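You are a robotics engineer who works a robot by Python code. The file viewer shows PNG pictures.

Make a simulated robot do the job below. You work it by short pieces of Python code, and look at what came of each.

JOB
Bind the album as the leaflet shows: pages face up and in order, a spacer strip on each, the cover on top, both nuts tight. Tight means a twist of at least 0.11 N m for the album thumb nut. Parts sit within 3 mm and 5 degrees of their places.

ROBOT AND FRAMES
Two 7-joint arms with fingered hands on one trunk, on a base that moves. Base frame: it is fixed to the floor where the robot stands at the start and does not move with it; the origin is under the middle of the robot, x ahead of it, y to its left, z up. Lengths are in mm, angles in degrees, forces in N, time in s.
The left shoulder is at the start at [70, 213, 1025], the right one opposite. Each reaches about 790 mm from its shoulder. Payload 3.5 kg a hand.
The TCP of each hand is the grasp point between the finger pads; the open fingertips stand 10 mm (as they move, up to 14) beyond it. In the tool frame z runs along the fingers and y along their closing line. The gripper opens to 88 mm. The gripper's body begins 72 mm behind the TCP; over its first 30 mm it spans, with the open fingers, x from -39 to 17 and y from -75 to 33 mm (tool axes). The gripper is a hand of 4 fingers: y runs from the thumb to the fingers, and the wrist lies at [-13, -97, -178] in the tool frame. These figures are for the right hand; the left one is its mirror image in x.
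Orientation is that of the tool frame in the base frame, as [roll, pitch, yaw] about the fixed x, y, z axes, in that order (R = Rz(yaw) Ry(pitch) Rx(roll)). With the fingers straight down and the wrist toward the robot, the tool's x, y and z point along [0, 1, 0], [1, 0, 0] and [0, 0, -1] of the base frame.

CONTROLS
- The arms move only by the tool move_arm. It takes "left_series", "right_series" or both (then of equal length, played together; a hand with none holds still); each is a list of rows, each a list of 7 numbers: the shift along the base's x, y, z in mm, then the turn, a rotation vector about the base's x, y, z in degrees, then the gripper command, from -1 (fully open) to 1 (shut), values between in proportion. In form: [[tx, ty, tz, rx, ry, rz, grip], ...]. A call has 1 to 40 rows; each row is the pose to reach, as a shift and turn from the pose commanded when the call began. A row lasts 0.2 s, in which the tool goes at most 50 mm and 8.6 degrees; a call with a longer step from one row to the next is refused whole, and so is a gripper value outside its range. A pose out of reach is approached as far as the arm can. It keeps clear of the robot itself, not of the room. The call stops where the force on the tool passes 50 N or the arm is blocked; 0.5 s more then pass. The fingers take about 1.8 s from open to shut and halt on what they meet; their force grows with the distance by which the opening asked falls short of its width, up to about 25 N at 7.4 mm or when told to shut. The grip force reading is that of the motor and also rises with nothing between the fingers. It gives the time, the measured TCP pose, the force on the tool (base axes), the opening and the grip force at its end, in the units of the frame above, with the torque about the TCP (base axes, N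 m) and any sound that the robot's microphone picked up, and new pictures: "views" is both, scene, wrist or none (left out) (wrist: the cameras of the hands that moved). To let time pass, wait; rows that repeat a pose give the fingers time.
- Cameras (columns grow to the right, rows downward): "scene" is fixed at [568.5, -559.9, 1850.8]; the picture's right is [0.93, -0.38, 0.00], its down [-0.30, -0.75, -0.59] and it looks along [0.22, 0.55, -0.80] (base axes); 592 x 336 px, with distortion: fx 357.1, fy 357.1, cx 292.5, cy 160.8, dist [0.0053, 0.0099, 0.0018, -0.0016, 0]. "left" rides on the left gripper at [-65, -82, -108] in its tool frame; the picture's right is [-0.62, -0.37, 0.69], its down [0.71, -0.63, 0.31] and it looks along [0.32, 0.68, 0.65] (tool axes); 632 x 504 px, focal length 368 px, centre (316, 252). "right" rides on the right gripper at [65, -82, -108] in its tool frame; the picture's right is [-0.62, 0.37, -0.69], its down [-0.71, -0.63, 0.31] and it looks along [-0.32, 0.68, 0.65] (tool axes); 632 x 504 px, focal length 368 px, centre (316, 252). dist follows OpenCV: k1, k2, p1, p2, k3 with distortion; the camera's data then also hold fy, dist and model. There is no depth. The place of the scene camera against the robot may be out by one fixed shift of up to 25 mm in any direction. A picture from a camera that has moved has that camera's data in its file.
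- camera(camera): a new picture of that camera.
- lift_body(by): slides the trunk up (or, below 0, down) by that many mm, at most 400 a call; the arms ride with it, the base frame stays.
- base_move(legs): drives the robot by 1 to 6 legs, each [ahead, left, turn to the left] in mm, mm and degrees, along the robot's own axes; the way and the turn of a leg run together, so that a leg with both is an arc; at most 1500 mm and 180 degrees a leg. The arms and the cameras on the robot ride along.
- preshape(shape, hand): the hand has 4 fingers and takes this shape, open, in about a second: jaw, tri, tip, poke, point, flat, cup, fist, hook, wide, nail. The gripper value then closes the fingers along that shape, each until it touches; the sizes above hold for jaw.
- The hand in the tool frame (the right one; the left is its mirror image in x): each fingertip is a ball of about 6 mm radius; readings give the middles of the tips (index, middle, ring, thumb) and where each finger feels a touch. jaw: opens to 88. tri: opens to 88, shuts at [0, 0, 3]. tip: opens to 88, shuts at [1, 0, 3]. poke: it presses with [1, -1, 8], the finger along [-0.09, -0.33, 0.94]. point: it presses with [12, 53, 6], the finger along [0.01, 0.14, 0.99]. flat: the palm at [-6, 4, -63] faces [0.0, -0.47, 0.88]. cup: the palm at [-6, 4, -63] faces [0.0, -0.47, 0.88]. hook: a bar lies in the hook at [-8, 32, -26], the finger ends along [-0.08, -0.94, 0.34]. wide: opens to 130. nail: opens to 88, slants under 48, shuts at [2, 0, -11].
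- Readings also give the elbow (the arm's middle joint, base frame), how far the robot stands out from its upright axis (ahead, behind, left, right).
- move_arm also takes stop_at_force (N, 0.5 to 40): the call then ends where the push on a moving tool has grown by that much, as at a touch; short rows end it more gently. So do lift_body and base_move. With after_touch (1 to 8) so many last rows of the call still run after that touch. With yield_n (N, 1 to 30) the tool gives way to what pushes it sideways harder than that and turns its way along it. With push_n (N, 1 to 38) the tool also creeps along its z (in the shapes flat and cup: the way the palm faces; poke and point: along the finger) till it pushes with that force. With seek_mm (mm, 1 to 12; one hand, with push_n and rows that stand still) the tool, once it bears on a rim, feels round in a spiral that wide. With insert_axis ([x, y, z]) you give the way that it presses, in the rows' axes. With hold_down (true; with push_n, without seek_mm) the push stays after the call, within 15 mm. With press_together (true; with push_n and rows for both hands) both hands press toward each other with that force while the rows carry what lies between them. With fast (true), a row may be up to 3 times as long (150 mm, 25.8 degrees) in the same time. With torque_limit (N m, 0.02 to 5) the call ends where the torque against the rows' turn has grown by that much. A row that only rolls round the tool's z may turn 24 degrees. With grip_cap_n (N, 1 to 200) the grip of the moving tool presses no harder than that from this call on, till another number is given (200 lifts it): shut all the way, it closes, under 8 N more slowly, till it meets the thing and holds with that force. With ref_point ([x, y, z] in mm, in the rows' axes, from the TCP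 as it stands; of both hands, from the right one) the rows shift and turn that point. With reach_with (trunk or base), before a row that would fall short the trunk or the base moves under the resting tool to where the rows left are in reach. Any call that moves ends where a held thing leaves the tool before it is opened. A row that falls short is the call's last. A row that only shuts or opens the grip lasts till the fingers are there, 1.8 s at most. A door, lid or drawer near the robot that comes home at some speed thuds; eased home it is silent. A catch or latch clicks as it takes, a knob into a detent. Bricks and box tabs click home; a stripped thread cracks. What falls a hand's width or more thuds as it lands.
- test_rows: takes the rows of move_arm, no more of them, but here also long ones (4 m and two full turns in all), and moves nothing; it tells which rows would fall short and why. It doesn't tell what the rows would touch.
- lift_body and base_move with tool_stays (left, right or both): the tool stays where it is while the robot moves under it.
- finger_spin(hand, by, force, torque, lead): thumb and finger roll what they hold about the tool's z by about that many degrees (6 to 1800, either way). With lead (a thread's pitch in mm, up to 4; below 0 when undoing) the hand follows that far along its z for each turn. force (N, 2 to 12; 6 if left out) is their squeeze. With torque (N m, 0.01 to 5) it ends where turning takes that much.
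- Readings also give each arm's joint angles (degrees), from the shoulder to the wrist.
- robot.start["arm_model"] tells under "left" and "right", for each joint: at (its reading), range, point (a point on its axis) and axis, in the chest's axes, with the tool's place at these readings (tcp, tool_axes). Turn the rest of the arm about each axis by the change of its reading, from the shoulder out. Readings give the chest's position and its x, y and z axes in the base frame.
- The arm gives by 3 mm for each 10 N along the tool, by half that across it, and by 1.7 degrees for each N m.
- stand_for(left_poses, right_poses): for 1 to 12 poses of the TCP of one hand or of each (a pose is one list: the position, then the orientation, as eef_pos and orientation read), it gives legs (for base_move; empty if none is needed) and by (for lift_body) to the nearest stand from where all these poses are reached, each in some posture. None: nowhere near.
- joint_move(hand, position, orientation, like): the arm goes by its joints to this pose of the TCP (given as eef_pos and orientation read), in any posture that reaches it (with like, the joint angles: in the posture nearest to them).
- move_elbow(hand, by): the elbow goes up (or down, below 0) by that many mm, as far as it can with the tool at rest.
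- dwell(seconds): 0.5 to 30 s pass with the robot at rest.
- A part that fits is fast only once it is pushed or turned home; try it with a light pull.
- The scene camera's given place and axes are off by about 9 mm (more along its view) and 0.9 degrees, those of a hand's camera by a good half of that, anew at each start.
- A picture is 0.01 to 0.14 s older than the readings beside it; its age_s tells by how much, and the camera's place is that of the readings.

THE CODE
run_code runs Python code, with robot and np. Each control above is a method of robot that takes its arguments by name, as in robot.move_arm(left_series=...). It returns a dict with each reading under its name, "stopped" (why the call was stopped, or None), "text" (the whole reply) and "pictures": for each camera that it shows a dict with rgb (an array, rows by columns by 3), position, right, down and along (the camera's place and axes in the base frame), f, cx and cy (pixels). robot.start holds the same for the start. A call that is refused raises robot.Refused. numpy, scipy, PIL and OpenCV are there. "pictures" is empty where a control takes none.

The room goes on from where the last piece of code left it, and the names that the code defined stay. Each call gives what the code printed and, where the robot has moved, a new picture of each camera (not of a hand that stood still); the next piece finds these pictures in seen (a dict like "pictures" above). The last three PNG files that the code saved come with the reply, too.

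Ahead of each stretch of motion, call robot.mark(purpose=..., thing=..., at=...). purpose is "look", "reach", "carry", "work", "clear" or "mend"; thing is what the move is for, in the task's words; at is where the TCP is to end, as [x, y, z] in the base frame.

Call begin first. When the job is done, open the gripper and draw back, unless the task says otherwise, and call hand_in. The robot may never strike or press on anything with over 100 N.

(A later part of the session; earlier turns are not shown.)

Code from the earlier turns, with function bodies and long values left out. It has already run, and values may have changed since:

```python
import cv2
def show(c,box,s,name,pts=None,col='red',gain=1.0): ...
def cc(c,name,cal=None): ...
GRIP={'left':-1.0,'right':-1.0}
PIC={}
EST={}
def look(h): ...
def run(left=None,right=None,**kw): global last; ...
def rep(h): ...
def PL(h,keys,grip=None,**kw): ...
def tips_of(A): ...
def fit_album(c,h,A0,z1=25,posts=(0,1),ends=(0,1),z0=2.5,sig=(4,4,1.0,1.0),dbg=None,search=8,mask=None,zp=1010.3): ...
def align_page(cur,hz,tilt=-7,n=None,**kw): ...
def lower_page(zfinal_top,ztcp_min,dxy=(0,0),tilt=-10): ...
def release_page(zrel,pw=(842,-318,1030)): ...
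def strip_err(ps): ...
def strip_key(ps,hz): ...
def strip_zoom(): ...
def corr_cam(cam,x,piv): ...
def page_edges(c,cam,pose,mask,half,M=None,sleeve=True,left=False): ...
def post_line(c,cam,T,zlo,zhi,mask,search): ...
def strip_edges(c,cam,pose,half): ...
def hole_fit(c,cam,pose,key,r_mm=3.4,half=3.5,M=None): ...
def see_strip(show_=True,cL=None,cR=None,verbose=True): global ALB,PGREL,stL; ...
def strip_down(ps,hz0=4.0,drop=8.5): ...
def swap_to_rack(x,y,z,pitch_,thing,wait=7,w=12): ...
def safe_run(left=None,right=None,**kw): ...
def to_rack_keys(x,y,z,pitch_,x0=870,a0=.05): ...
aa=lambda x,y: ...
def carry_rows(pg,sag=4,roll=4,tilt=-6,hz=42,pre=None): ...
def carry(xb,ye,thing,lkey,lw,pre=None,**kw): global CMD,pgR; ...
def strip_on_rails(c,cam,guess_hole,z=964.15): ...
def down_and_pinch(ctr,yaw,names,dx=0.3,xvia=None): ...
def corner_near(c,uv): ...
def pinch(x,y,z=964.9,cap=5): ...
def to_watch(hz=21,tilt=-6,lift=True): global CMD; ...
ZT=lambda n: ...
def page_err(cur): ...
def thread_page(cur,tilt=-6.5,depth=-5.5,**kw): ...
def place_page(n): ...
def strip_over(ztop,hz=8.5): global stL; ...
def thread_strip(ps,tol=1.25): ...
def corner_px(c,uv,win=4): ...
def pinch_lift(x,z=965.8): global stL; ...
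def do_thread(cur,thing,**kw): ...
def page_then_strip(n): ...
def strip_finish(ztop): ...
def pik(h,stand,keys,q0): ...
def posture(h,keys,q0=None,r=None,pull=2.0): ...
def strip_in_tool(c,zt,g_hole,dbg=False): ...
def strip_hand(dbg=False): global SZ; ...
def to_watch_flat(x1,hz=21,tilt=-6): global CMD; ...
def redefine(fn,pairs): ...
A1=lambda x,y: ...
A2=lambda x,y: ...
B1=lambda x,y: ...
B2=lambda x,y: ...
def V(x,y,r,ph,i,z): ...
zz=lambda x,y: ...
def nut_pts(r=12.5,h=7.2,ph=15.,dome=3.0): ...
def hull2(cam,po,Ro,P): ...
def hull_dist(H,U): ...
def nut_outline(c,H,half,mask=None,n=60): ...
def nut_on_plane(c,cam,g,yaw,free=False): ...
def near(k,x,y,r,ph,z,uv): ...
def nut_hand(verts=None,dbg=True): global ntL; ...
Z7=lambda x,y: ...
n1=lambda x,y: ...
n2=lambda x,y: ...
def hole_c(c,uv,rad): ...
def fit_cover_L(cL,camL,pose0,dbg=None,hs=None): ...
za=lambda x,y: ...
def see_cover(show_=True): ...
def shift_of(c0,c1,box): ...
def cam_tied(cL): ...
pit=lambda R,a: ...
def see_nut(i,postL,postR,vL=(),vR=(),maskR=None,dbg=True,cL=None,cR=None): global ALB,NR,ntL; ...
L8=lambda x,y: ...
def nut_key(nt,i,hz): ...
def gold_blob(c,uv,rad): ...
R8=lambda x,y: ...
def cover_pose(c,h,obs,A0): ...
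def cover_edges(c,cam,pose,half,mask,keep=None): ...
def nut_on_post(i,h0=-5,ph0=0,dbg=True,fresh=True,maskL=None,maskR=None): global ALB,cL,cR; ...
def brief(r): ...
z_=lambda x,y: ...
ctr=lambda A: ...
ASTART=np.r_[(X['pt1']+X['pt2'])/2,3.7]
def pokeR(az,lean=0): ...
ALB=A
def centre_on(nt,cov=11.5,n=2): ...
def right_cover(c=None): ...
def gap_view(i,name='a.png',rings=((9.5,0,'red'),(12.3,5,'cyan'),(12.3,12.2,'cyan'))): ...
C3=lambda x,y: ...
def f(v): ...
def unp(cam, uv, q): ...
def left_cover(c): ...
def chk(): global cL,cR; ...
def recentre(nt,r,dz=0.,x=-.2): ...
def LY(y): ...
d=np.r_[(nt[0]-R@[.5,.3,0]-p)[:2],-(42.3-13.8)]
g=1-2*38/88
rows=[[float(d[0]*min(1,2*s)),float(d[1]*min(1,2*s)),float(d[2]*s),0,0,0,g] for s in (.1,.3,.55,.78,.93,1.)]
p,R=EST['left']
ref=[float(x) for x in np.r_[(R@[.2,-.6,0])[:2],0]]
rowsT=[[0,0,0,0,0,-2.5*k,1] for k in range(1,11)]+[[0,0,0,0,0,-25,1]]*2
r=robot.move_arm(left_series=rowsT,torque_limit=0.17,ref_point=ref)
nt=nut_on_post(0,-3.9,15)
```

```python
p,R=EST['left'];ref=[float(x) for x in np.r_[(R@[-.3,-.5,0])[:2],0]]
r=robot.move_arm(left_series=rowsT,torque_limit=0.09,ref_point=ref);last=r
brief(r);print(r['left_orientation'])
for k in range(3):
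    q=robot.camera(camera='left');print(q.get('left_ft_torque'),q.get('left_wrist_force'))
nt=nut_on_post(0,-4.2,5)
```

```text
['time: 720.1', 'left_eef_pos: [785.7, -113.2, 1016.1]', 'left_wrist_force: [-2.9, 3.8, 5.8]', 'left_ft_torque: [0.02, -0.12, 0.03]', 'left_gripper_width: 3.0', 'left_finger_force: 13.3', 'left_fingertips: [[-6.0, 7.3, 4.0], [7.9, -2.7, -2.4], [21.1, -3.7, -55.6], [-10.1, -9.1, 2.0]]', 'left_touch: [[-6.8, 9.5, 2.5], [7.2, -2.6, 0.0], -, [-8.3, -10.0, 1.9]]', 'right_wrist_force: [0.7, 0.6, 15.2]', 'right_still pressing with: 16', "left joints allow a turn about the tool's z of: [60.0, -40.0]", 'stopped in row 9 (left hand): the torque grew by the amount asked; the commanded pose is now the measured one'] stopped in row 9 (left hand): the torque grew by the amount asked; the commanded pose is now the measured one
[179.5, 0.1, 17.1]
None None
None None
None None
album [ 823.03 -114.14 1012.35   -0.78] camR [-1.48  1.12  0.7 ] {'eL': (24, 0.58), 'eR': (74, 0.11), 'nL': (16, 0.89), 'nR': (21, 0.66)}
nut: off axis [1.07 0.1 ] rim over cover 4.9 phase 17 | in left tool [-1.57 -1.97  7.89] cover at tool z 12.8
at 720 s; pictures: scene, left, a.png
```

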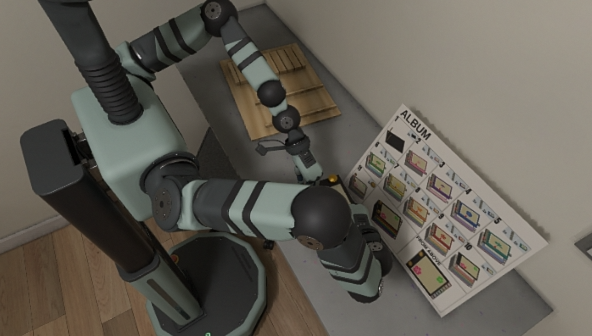

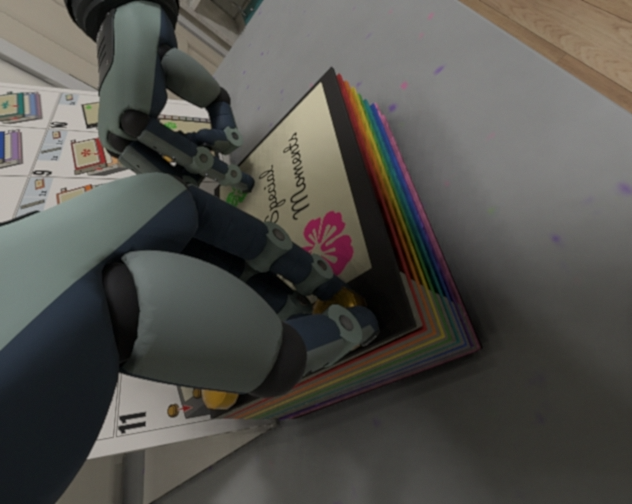

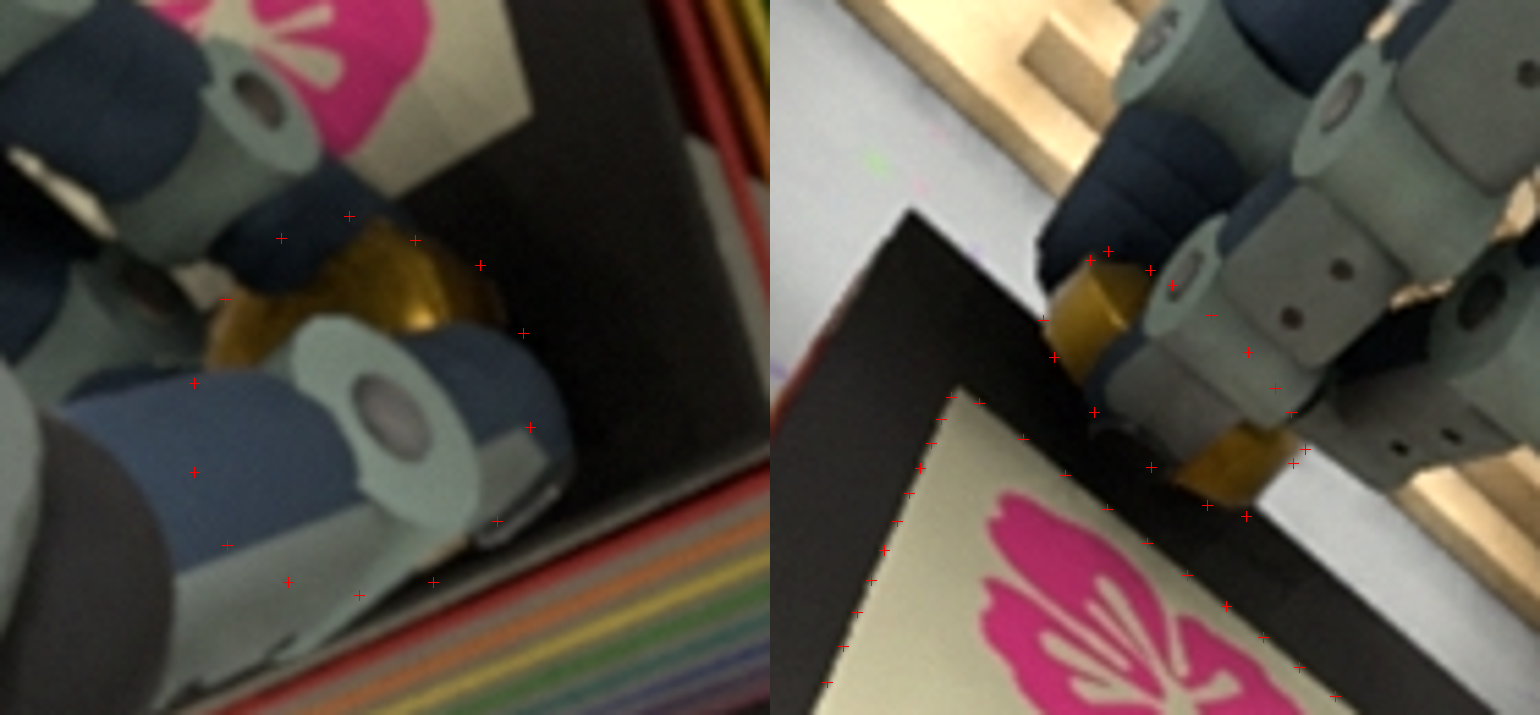

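```python
robot.mark(purpose='reach',thing='new grip on the second thumb nut',at=[float(x) for x in EST['left'][0]])
g=1-2*38/88
rows=[[0,0,0,0,0,0,g]]+[[0,0,0,0,0,a,g] for a in (5,13,21,29,37,45,50)]
r=safe_run(left=rows);print(r['left_fingertips'],r['left_orientation'])
nt=nut_on_post(0,-4,10)
```

```text
left t=724.2 est [ 786.16 -114.92 1015.76] innov [ 0.15 -0.27 -1.62] stopped=None F[0.5, 0.5, -0.2] T[-0.02, 0.02, 0.0] w=37.5 f=0.0
   q [110.3, -19.2, 79.3, 96.1, 65.7, 20.0, -7.4]
[[-7.7, 25.2, 3.3], [7.0, 24.5, 4.0], [21.2, -5.7, -46.0], [0.8, -25.8, 2.8]] [179.6, -0.1, 67.4]
album [ 823.38 -113.9  1010.64   -0.28] camR [-0.97 -0.91  0.47] {'eL': (31, 0.22), 'eR': (68, 0.1), 'nL': (59, 0.38), 'nR': (58, 1.03)}
nut: off axis [ 1.18 -0.87] rim over cover 5.2 phase 5 | in left tool [ 0.73 -1.77  7.88] cover at tool z 13.1
at 724 s; pictures: scene, left, a.png
```

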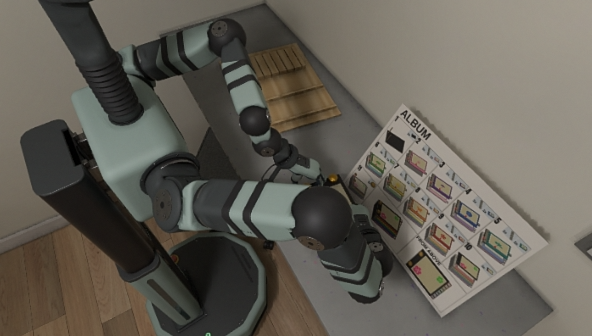

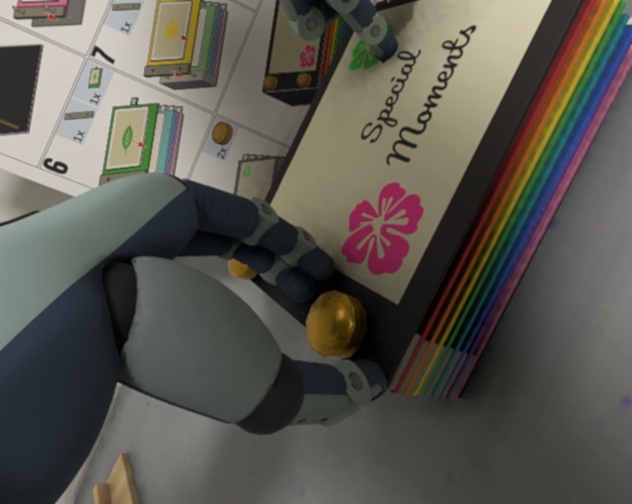

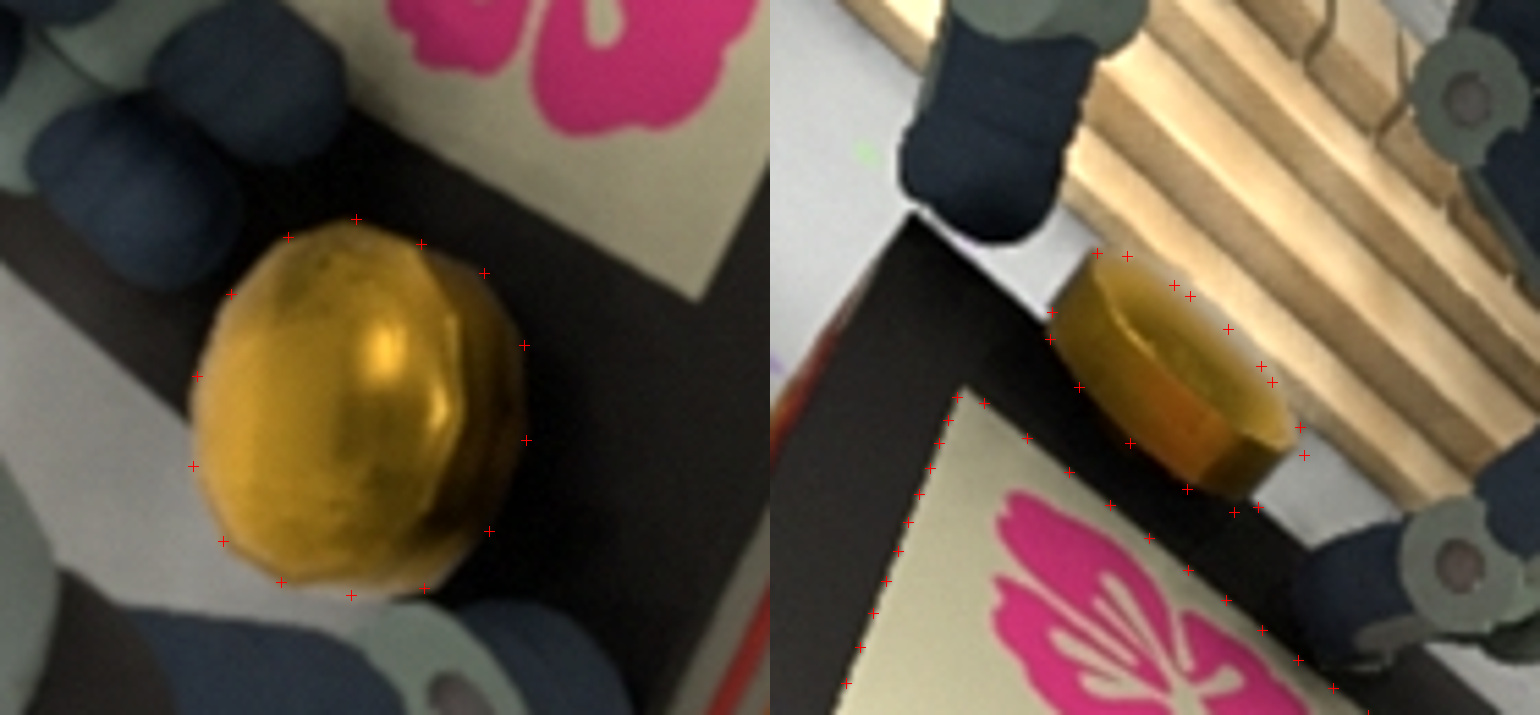

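```python
p,R=EST['left'];d=np.r_[(R@[.3,-1.0,0])[:2],-1.3];d=[float(x) for x in d]
r=run(left=[d+[0,0,0,g],d+[0,0,0,1]],grip_cap_n=10);rep('left');print(r['left_fingertips'])
T0=r['left_ft_torque'];t=r['left_touch']
robot.mark(purpose='work',thing='tighten the second thumb nut',at=[float(x) for x in EST['left'][0]])
if t[0] is not None and t[1] is not None and t[3] is not None:
    ref=[float(x) for x in np.r_[(R@[0,-.6,0])[:2],0]]
    rowsT=[[0,0,0,0,0,-a,1] for a in (3,8,13,18,23,28,33)]
    r=robot.move_arm(left_series=rowsT,torque_limit=0.15,ref_point=ref);last=r
    brief(r);print(r['left_orientation'])
nt=nut_on_post(0,-4.2,0)
```

```text
left t=726.1 est [ 785.22 -114.97 1013.2 ] innov [ 1.47  2.85 -0.65] stopped=None F[-0.4, 1.0, 0.2] T[0.0, 0.04, 0.0] w=14.8 f=10.5
   touch [[-7.4, 11.0, 2.6], [6.2, 7.4, 1.6], None, [-0.7, -12.2, 1.9]]
[[-7.0, 13.3, 2.8], [7.5, 10.3, 2.4], [21.0, -5.6, -50.5], [0.1, -13.0, 0.8]]
['time: 728.2', 'left_eef_pos: [786.9, -111.3, 1012.9]', 'left_wrist_force: [-0.3, 2.7, 1.2]', 'left_ft_torque: [0.01, 0.01, 0.01]', 'left_gripper_width: 12.1', 'left_finger_force: 9.7', 'left_fingertips: [[-7.1, 11.1, 2.4], [8.5, 8.1, 2.4], [21.1, -4.2, -55.1], [-1.9, -12.8, 2.1]]', 'left_touch: [[-7.5, 11.3, 3.8], [7.6, 8.2, 2.3], -, [-2.3, -11.9, 3.0]]', 'right_wrist_force: [-0.8, -5.8, 16.0]', 'right_still pressing with: 16', "left joints allow a turn about the tool's z of: [80.0, -30.0]", 'stopped in row 7 (left hand): the torque grew by the amount asked; the commanded pose is now the measured one'] stopped in row 7 (left hand): the torque grew by the amount asked; the commanded pose is now the measured one
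[179.7, -0.3, 41.8]
album [ 825.96 -113.15 1010.04   -0.51] camR [ 1.19 -2.33 -1.36] {'eL': (56, 0.14), 'eR': (61, 0.1), 'nL': (18, 0.61), 'nR': (28, 0.79)}
nut: off axis [ 1.06 -1.51] rim over cover 5.2 phase 3 | in left tool [-0.08  0.63  7.05] cover at tool z 12.2
at 728 s; pictures: scene, left, a.png
```

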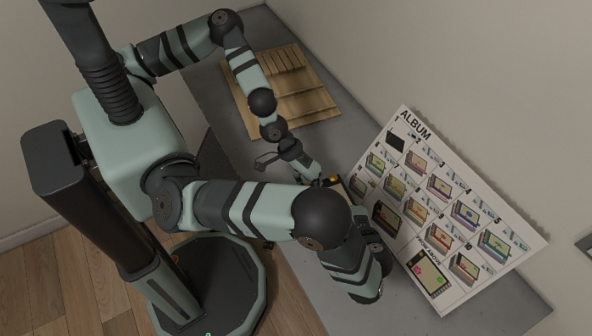

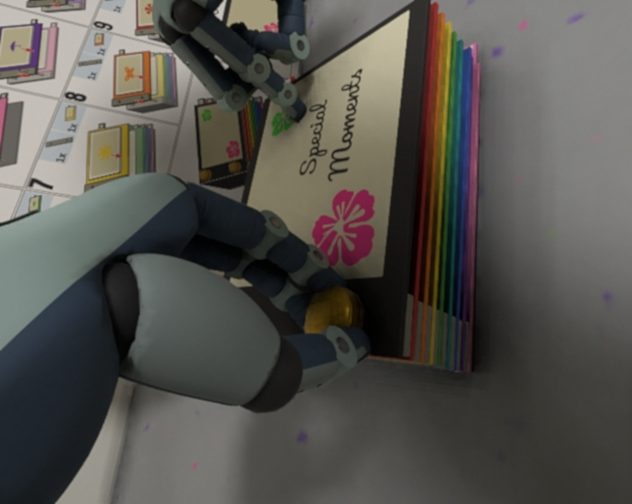

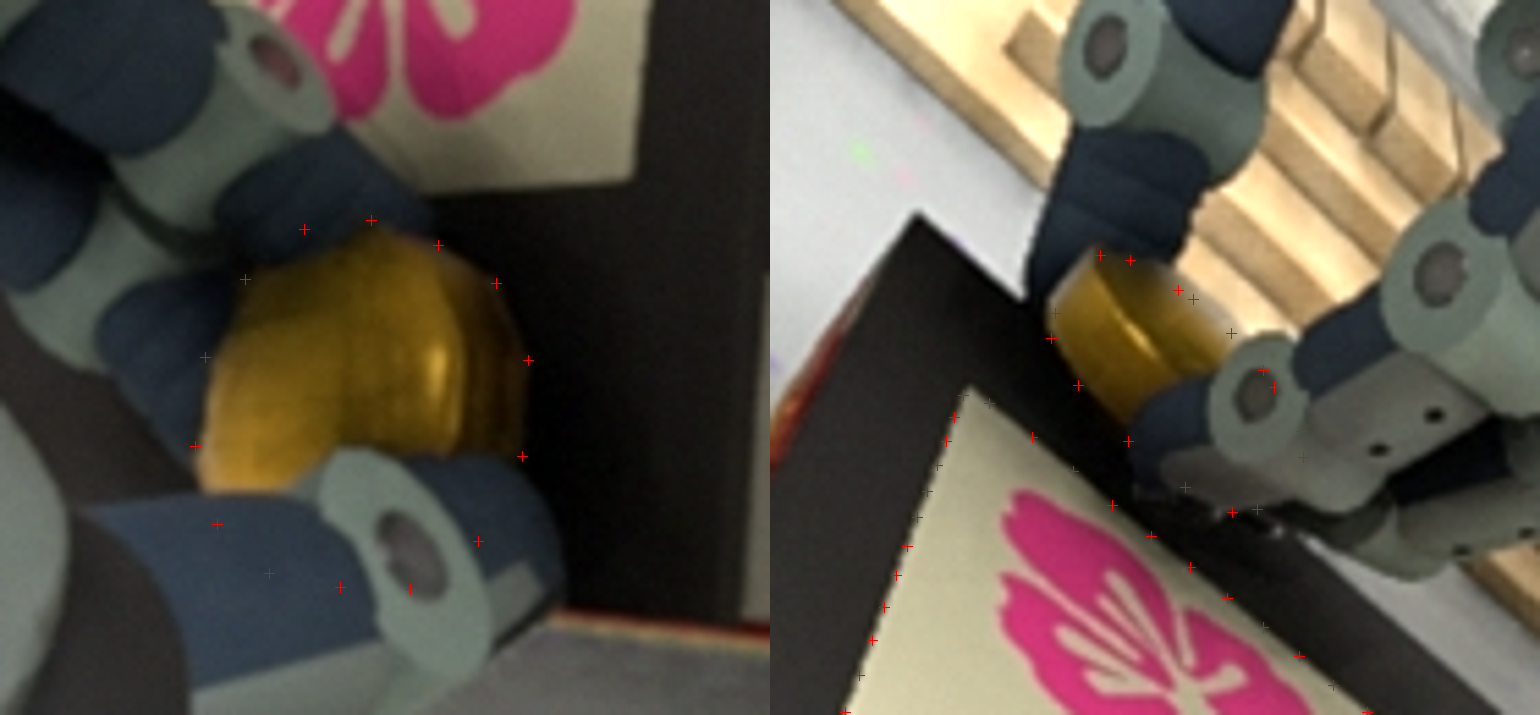

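```python
p,R=EST['left'];ref=[float(x) for x in np.r_[(R@[0,0,0])[:2],0]]
rowsT=[[0,0,0,0,0,-a,1] for a in (4,11,18,25,32,38)]
r=robot.move_arm(left_series=rowsT,torque_limit=0.19,grip_cap_n=11);last=r
brief(r);print(r['left_orientation'])
nt=nut_on_post(0,-4.2,0)
```

```text
['time: 730.1', 'left_eef_pos: [788.4, -110.2, 1011.5]', 'left_wrist_force: [1.4, 3.6, 0.2]', 'left_ft_torque: [-0.05, 0.1, 0.21]', 'left_gripper_width: 10.9', 'left_finger_force: 11.1', 'left_fingertips: [[-7.9, 13.1, 4.1], [7.9, 3.5, 0.9], [21.1, -4.2, -55.1], [-9.6, -10.2, 2.0]]', 'left_touch: [[-7.5, 14.0, 5.4], [6.6, 6.1, 1.5], -, [-9.0, -10.3, 2.5]]', 'right_wrist_force: [-0.7, -5.1, 16.3]', 'right_still pressing with: 16', "left joints allow a turn about the tool's z of: [50.0, -60.0]", 'stopped in row 6 (left hand): the torque grew by the amount asked; the commanded pose is now the measured one'] stopped in row 6 (left hand): the torque grew by the amount asked; the commanded pose is now the measured one
[179.6, -0.1, 9.0]
album [ 826.9  -113.82 1010.46   -0.15] camR [ 2.97 -0.55 -0.5 ] {'eL': (29, 0.29), 'eR': (67, 0.09), 'nL': (15, 0.34), 'nR': (12, 0.38)}
nut: off axis [ 0.64 -0.55] rim over cover 5.3 phase 13 | in left tool [-2.58  1.9   7.23] cover at tool z 12.6
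at 730 s; pictures: scene, left, a.png
```

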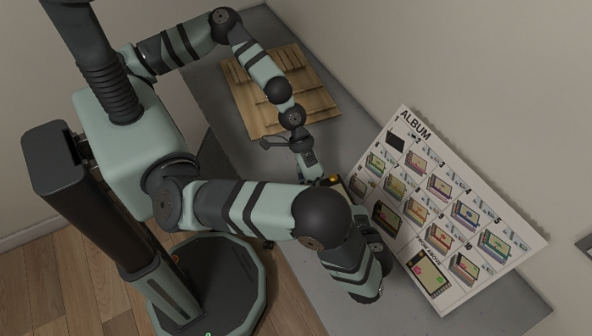

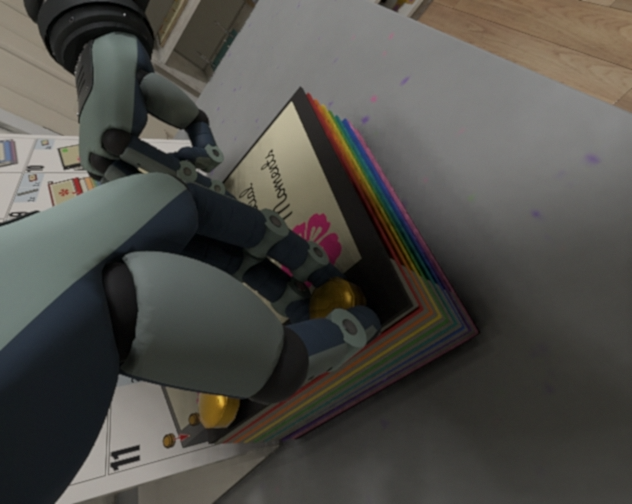

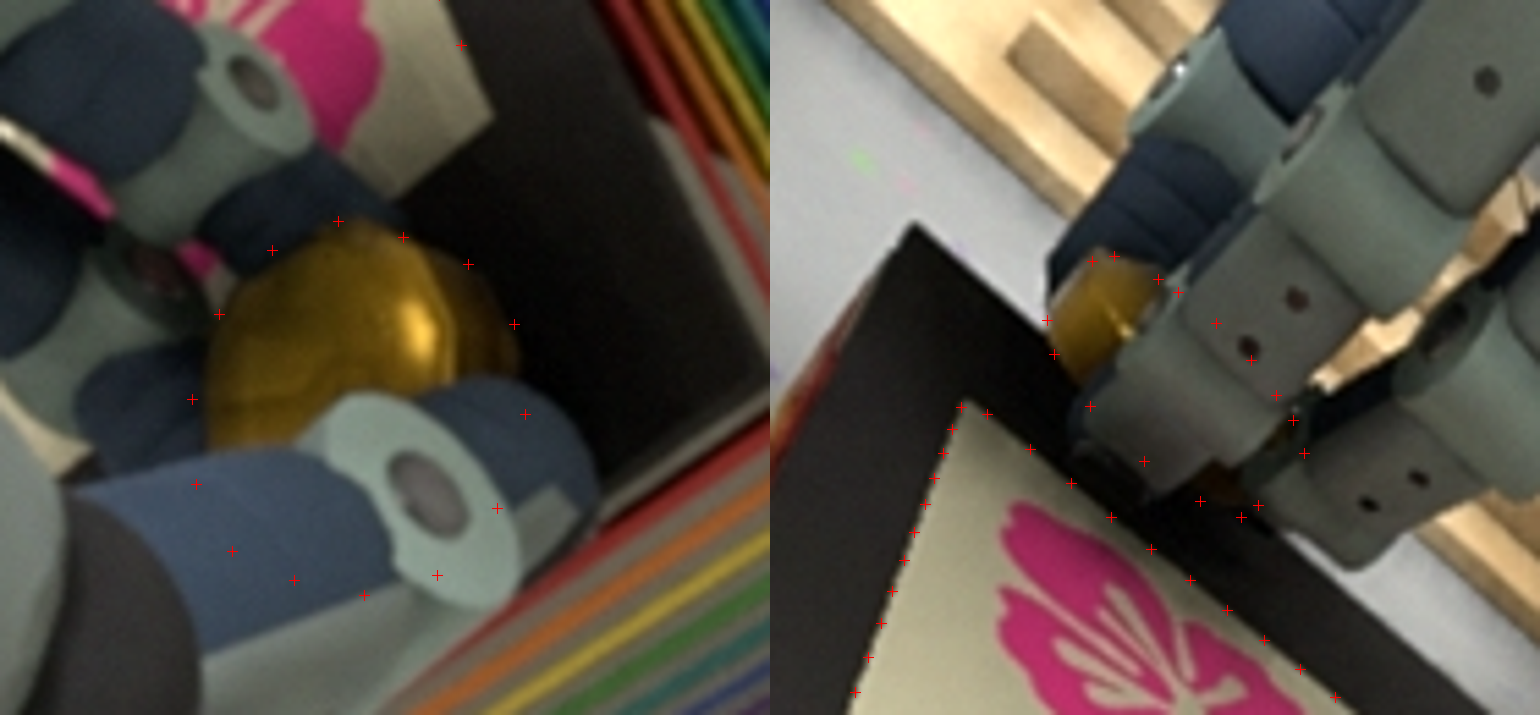

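```python
p,R=EST['left'];H=tips_of(ALB);print(H)
robot.mark(purpose='reach',thing='first thumb nut, to check that it is tight',at=[float(x) for x in H[1]+[0,0,3]])
g=1-2*40/88;GRIP['left']=g
rows=[[0,0,0,0,0,0,g]]+PL('left',[(p+[0,0,14],LY(14)),(p+[14,0,25],LY(28)),(np.r_[H[1][:2],1036],LY(60))],v=25)
t=robot.test_rows(left_series=rows);print(len(rows),t['text'][:300])
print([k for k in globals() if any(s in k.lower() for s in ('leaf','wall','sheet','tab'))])
cam=cc(look('left'),'left')
def on_z(cam,uv,z):
    d=cam['along']+cam['right']*(uv[0]-cam['cx'])/cam['f']+cam['down']*(uv[1]-cam['cy'])/cam['f'];return cam['position']+d*(z-cam['position'][2])/d[2]
show(PIC['left'],(0,300,400,504),3,'a.png',gain=1.3)
```

```text
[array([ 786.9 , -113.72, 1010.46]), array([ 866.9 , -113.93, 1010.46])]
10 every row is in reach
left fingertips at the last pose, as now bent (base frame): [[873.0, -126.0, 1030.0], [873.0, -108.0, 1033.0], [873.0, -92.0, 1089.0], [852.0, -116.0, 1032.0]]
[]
at 730 s; pictures: scene, a.png
```

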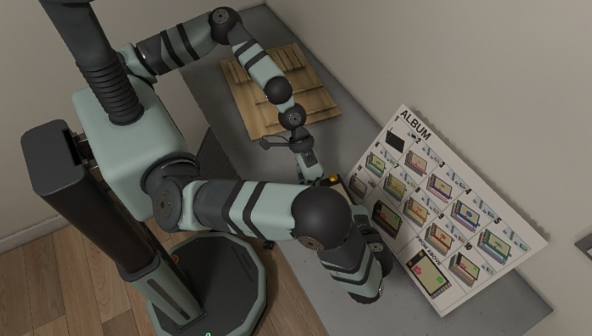

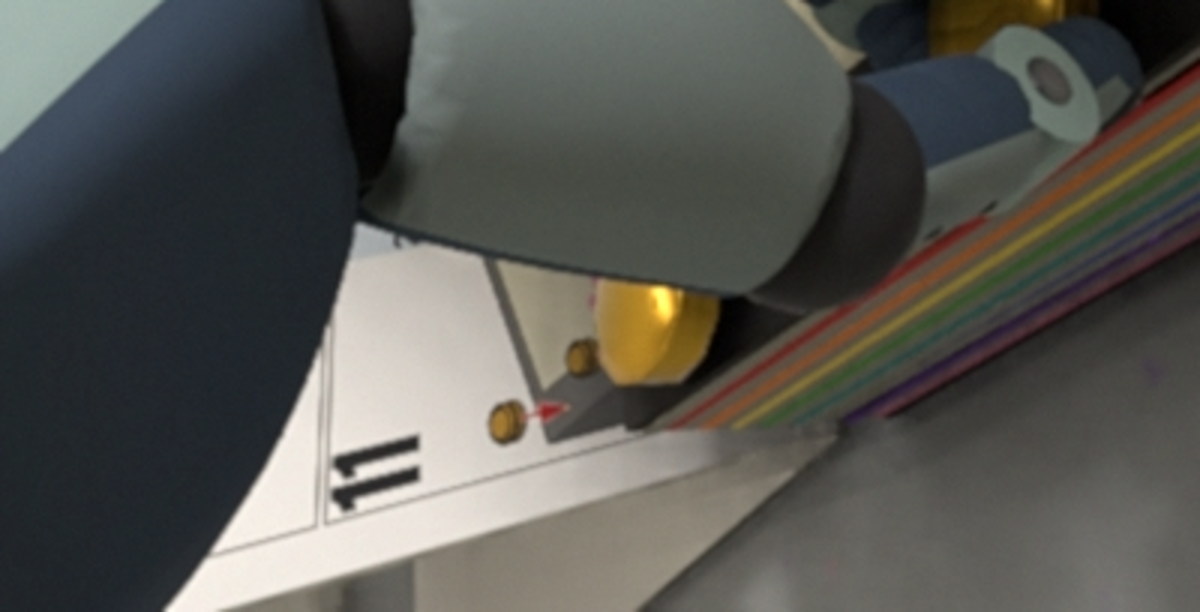

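```python
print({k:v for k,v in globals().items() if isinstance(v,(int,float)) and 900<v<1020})
for z in (940,950,955):
    print(z,'leaflet corner',on_z(cam,(836/3,300+438/3),z),'album corner',on_z(cam,(890/3,300+416/3),z))
print(ctr(ALB)-ctr(ASTART),ASTART)
cS=look('scene');show(cS,(300,80,592,336),4,'a.png')
show(look('right'),(0,0,632,504),1.6,'b.png')
```

```text
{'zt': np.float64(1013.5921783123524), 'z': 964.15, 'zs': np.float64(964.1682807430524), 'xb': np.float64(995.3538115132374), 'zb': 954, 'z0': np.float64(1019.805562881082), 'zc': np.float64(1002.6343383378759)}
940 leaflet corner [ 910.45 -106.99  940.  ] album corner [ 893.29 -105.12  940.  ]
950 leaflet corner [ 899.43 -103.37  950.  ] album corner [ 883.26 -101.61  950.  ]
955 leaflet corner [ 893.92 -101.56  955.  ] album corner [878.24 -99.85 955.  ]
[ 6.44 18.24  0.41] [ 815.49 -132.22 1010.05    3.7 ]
at 730 s; pictures: a.png, b.png
```

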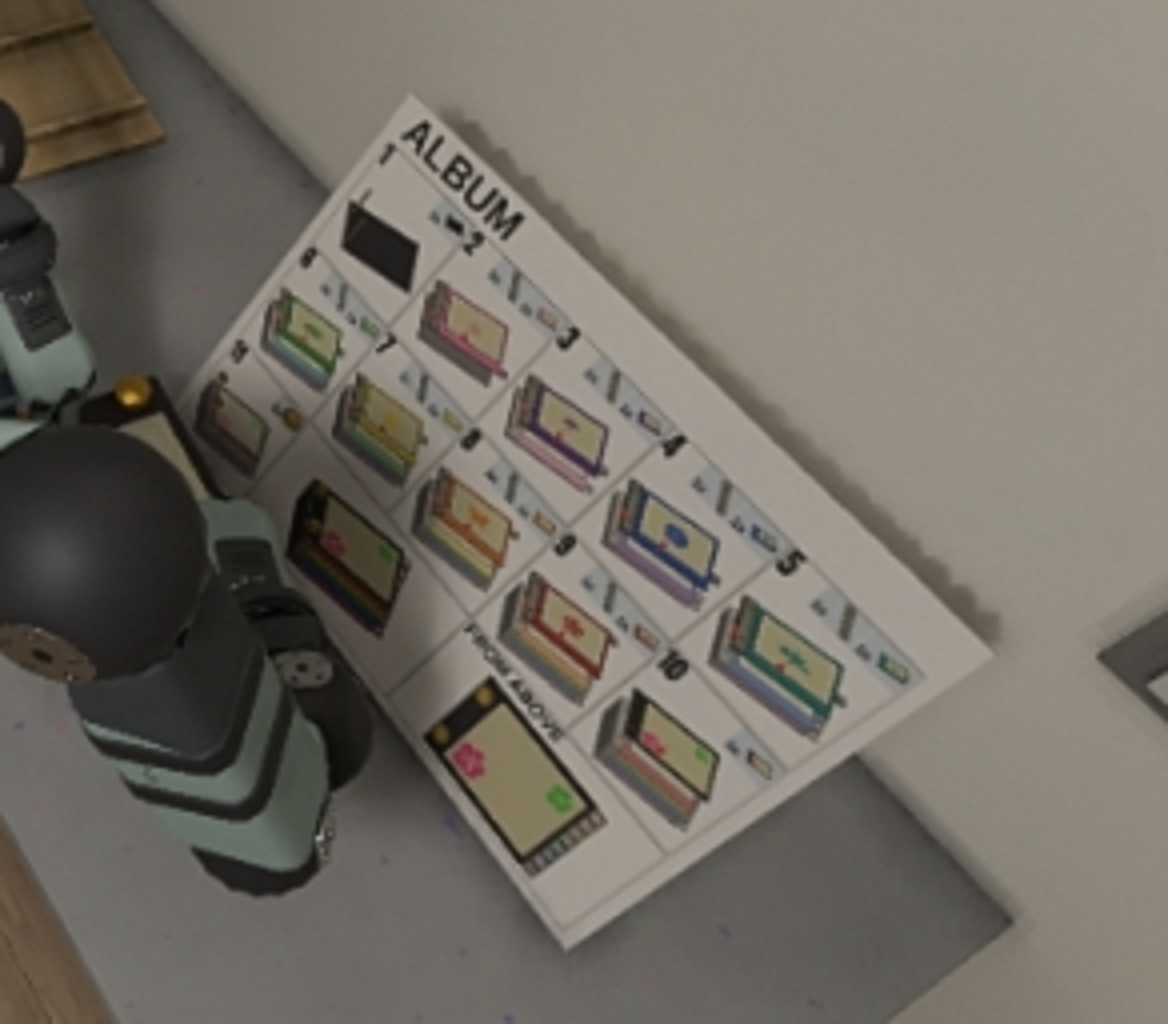

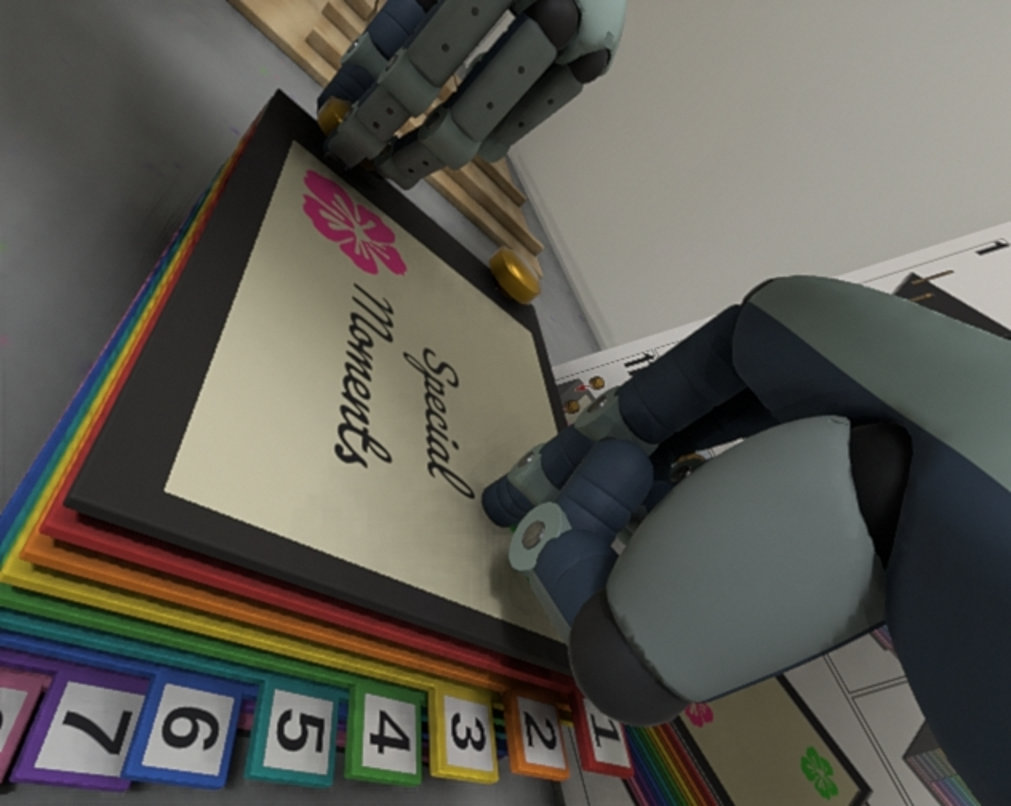

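```python
def ray_scene(c,uv):
    K=np.array([[c['f'],0,c['cx']],[0,c.get('fy',c['f']),c['cy']],[0,0,1]]);n=cv2.undistortPoints(np.array([[uv]],float),K,np.array(c.get('dist',[0.0053,0.0099,0.0018,-0.0016,0])))[0,0]
    return np.array(c['position']),np.array(c['along'])+n[0]*np.array(c['right'])+n[1]*np.array(c['down'])
def sz(uv,z):
    o,d=ray_scene(cS,uv);return o+d*(z-o[2])/d[2]
px=lambda a,b:(300+a/4,80+b/4)
BL=sz(px(168,408),946);BR=sz(px(567,950),946);print(BL,BR,np.linalg.norm(BL-BR))
e=(BL-BR)/np.linalg.norm(BL-BR)
for B,uv in ((BL,px(410,93)),(BR,px(993,655))):
    o,d=ray_scene(cS,uv);T=o+d*((B-o)@e)/(d@e);v=T-B;print(T,'lean',np.degrees(np.arctan2(np.hypot(v[0],v[1]),v[2])))
```

```text
[929.  -71.9 946. ] [ 974.76 -503.18  946.  ] 433.6981291394348
[1077.36  -56.16 1205.57] lean 29.889519912896436
[1074.65 -492.58 1266.3 ] lean 17.412767558418018
at 730 s; pictures: none, as the robot has not moved
```

```python
rows=[[0,0,0,0,0,0,g]]+PL('left',[(p+[0,0,14],LY(14)),(p+[14,0,25],LY(26)),(np.r_[H[1][:2],1034],LY(52))],v=25)
r=safe_run(left=rows);print(r['left_fingertips'])
nt=nut_on_post(1,-3.9,10)
```

```text
left t=734.2 est [ 866.99 -113.66 1033.51] innov [ 0.35  1.07 -1.96] stopped=None F[-0.7, -0.1, -0.7] T[-0.02, 0.02, -0.01] w=40.1 f=0.0
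   q [109.0, -13.3, 75.1, 80.5, 48.4, 6.2, -41.4]
[[-7.9, 25.1, 3.9], [8.4, 26.1, 3.3], [22.0, -5.5, -46.9], [-0.1, -27.0, 3.1]]
album [ 824.66 -112.8  1012.56   -0.11] camR [0.55 0.3  1.58] {'eL': (33, 0.18), 'eR': (67, 0.12), 'nL': (59, 0.47), 'nR': (60, 0.67)}
nut: off axis [ 1.24 -0.83] rim over cover 5.0 phase 11 | in left tool [-1.04 -0.92 24.12] cover at tool z 29.1
at 734 s; pictures: scene, left, a.png
```

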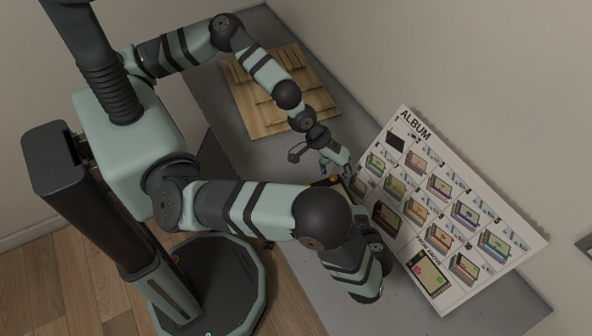

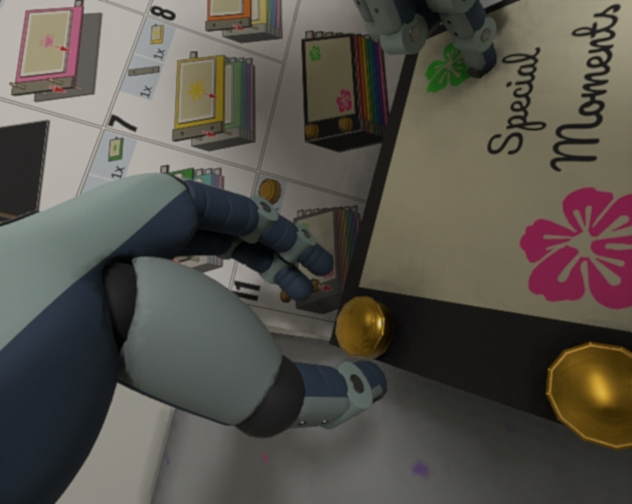

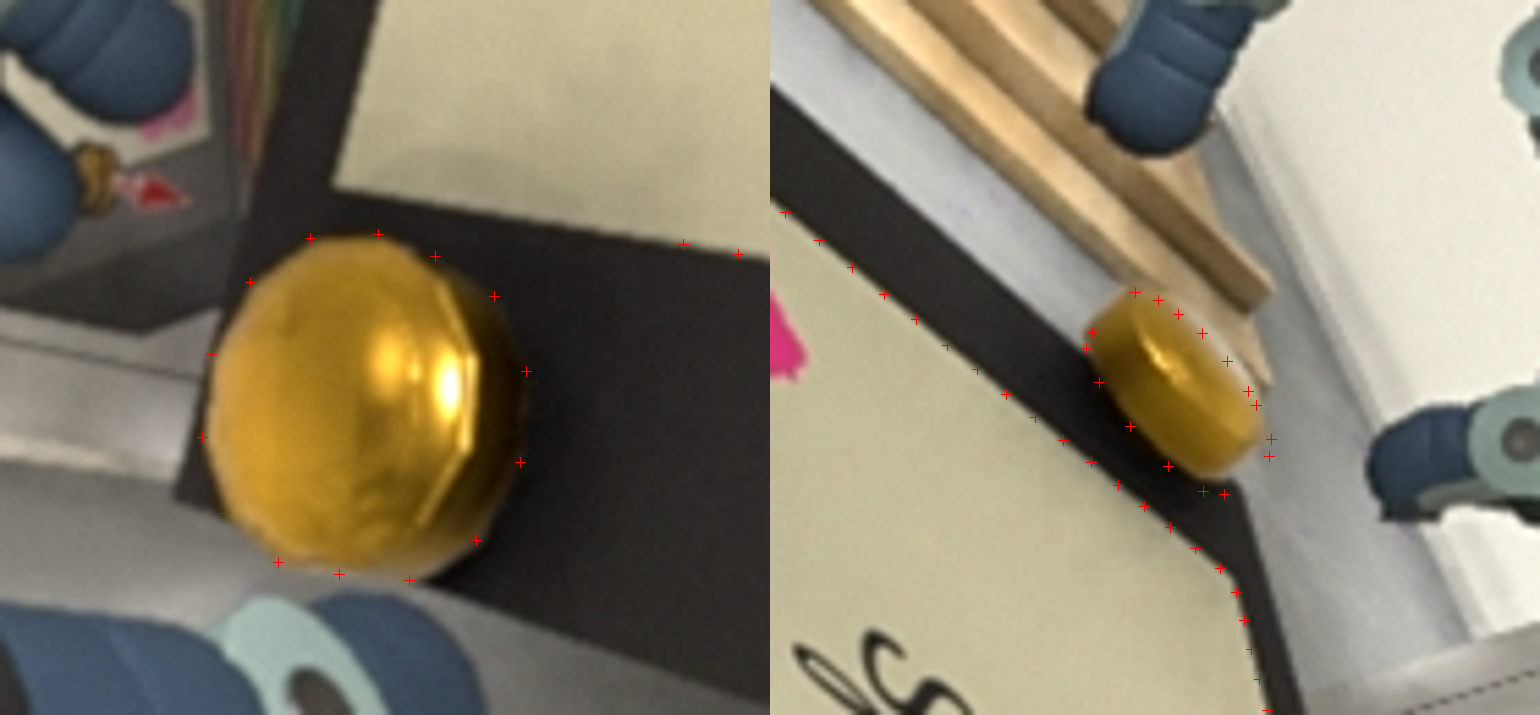

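```python
p,R=EST['left'];d=np.r_[(nt[0]-R@[.2,-.4,0]-p)[:2],-(29.1-12.5)];print(d)
rows=[[float(d[0]*min(1,2*s)),float(d[1]*min(1,2*s)),float(d[2]*s),0,0,0,g] for s in (.25,.6,.88,1.)]
r=safe_run(left=rows)
nt=nut_on_post(1,-4.1,11)
```

```text
[ -1.19  -0.67 -16.6 ]
left t=735.5 est [ 866.14 -114.03 1015.89] innov [0.56 0.79 0.43] stopped=None F[0.7, 0.0, -0.2] T[0.02, 0.0, -0.03] w=40.1 f=0.0
   q [107.3, -13.7, 73.5, 80.6, 47.0, 7.8, -41.5]
album [ 826.14 -113.55 1011.35   -0.12] camR [ 2.05 -0.48  0.41] {'eL': (35, 0.29), 'eR': (67, 0.15), 'nL': (60, 0.41), 'nR': (60, 0.63)}
nut: off axis [ 0.8  -0.72] rim over cover 5.1 phase 9 | in left tool [-0.05  0.12  9.35] cover at tool z 14.5
at 735 s; pictures: scene, left, a.png
```

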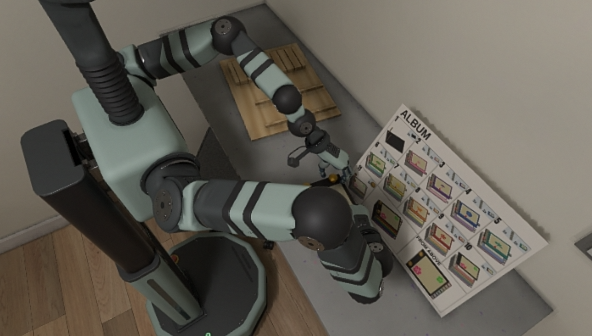

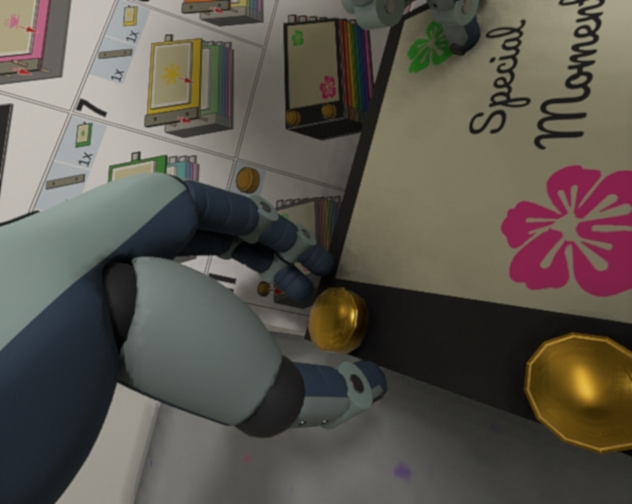

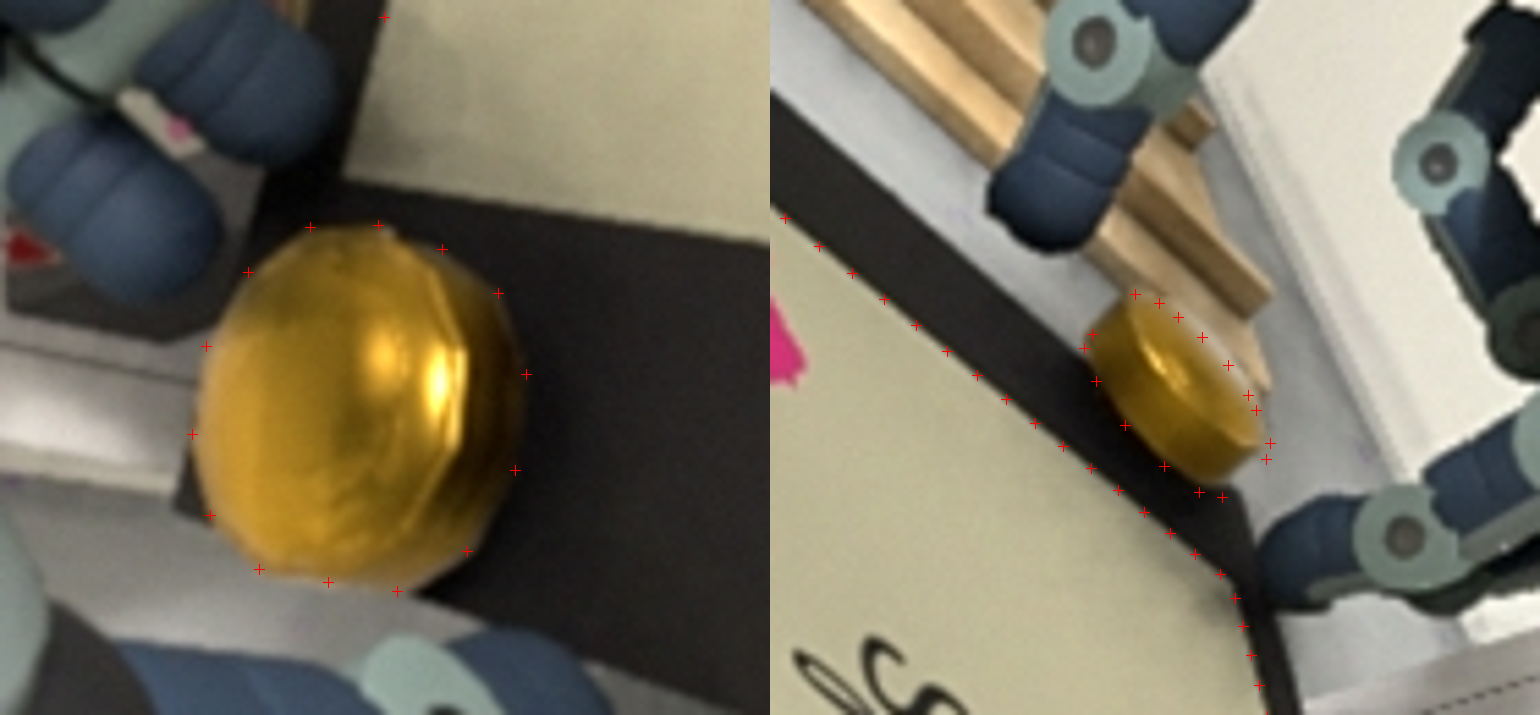

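```python
p,R=EST['left'];d=[float(x) for x in np.r_[(R@[0,.3,0])[:2],-2.0]]
r=run(left=[d+[0,0,0,g],d+[0,0,0,1]],grip_cap_n=10.5);rep('left');print(r['left_fingertips'])
t=r['left_touch'];rowsT=[[0,0,0,0,0,-a,1] for a in (4,11,18,25,32,38)]
tr=robot.test_rows(left_series=rowsT)['text'];print(tr[:60])
robot.mark(purpose='work',thing='check that the first thumb nut is tight',at=[float(x) for x in EST['left'][0]])
if t[0] is not None and t[1] is not None and t[3] is not None and tr.startswith('every'):
    r=robot.move_arm(left_series=rowsT,torque_limit=0.18);last=r
    brief(r);print(r['left_orientation'])
nt=nut_on_post(1,-4.2,8)
```

```text
left t=737.4 est [ 867.01 -114.37 1014.59] innov [-1.09  0.43 -0.58] stopped=None F[0.1, -1.1, -0.1] T[-0.02, 0.01, 0.03] w=16.4 f=10.7
   touch [[-6.1, 11.0, 3.2], [6.1, 11.1, 3.5], None, [0.5, -12.4, 3.1]]
[[-8.0, 14.3, 3.6], [6.9, 14.2, 3.1], [20.3, -6.2, -51.1], [-0.1, -16.2, 3.5]]
every row is in reach
left fingertips at the last pose, as n
['time: 739.1', 'left_eef_pos: [868.9, -111.3, 1013.6]', 'left_wrist_force: [4.4, 1.8, 0.5]', 'left_ft_torque: [0.0, -0.01, 0.14]', 'left_gripper_width: 15.9', 'left_finger_force: 10.8', 'left_fingertips: [[-8.1, 14.6, 3.9], [8.3, 9.9, 3.2], [21.2, -3.4, -54.7], [-1.9, -16.4, 1.7]]', 'left_touch: [[-6.8, 12.4, 3.5], [4.8, 8.0, 3.5], -, [-0.3, -11.9, 2.3]]', 'right_wrist_force: [-0.5, -4.9, 16.5]', 'right_still pressing with: 16', "left joints allow a turn about the tool's z of: [30.0, -60.0]"] None
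[179.9, -0.2, 13.9]
album [ 826.26 -112.78 1010.17    0.03] camR [ 2.37  0.48 -0.84] {'eL': (32, 0.1), 'eR': (67, 0.09), 'nL': (25, 0.54), 'nR': (26, 0.81)}
nut: off axis [ 0.75 -0.64] rim over cover 5.0 phase 10 | in left tool [-1.9   0.54  8.1 ] cover at tool z 13.1
at 739 s; pictures: scene, left, a.png
```

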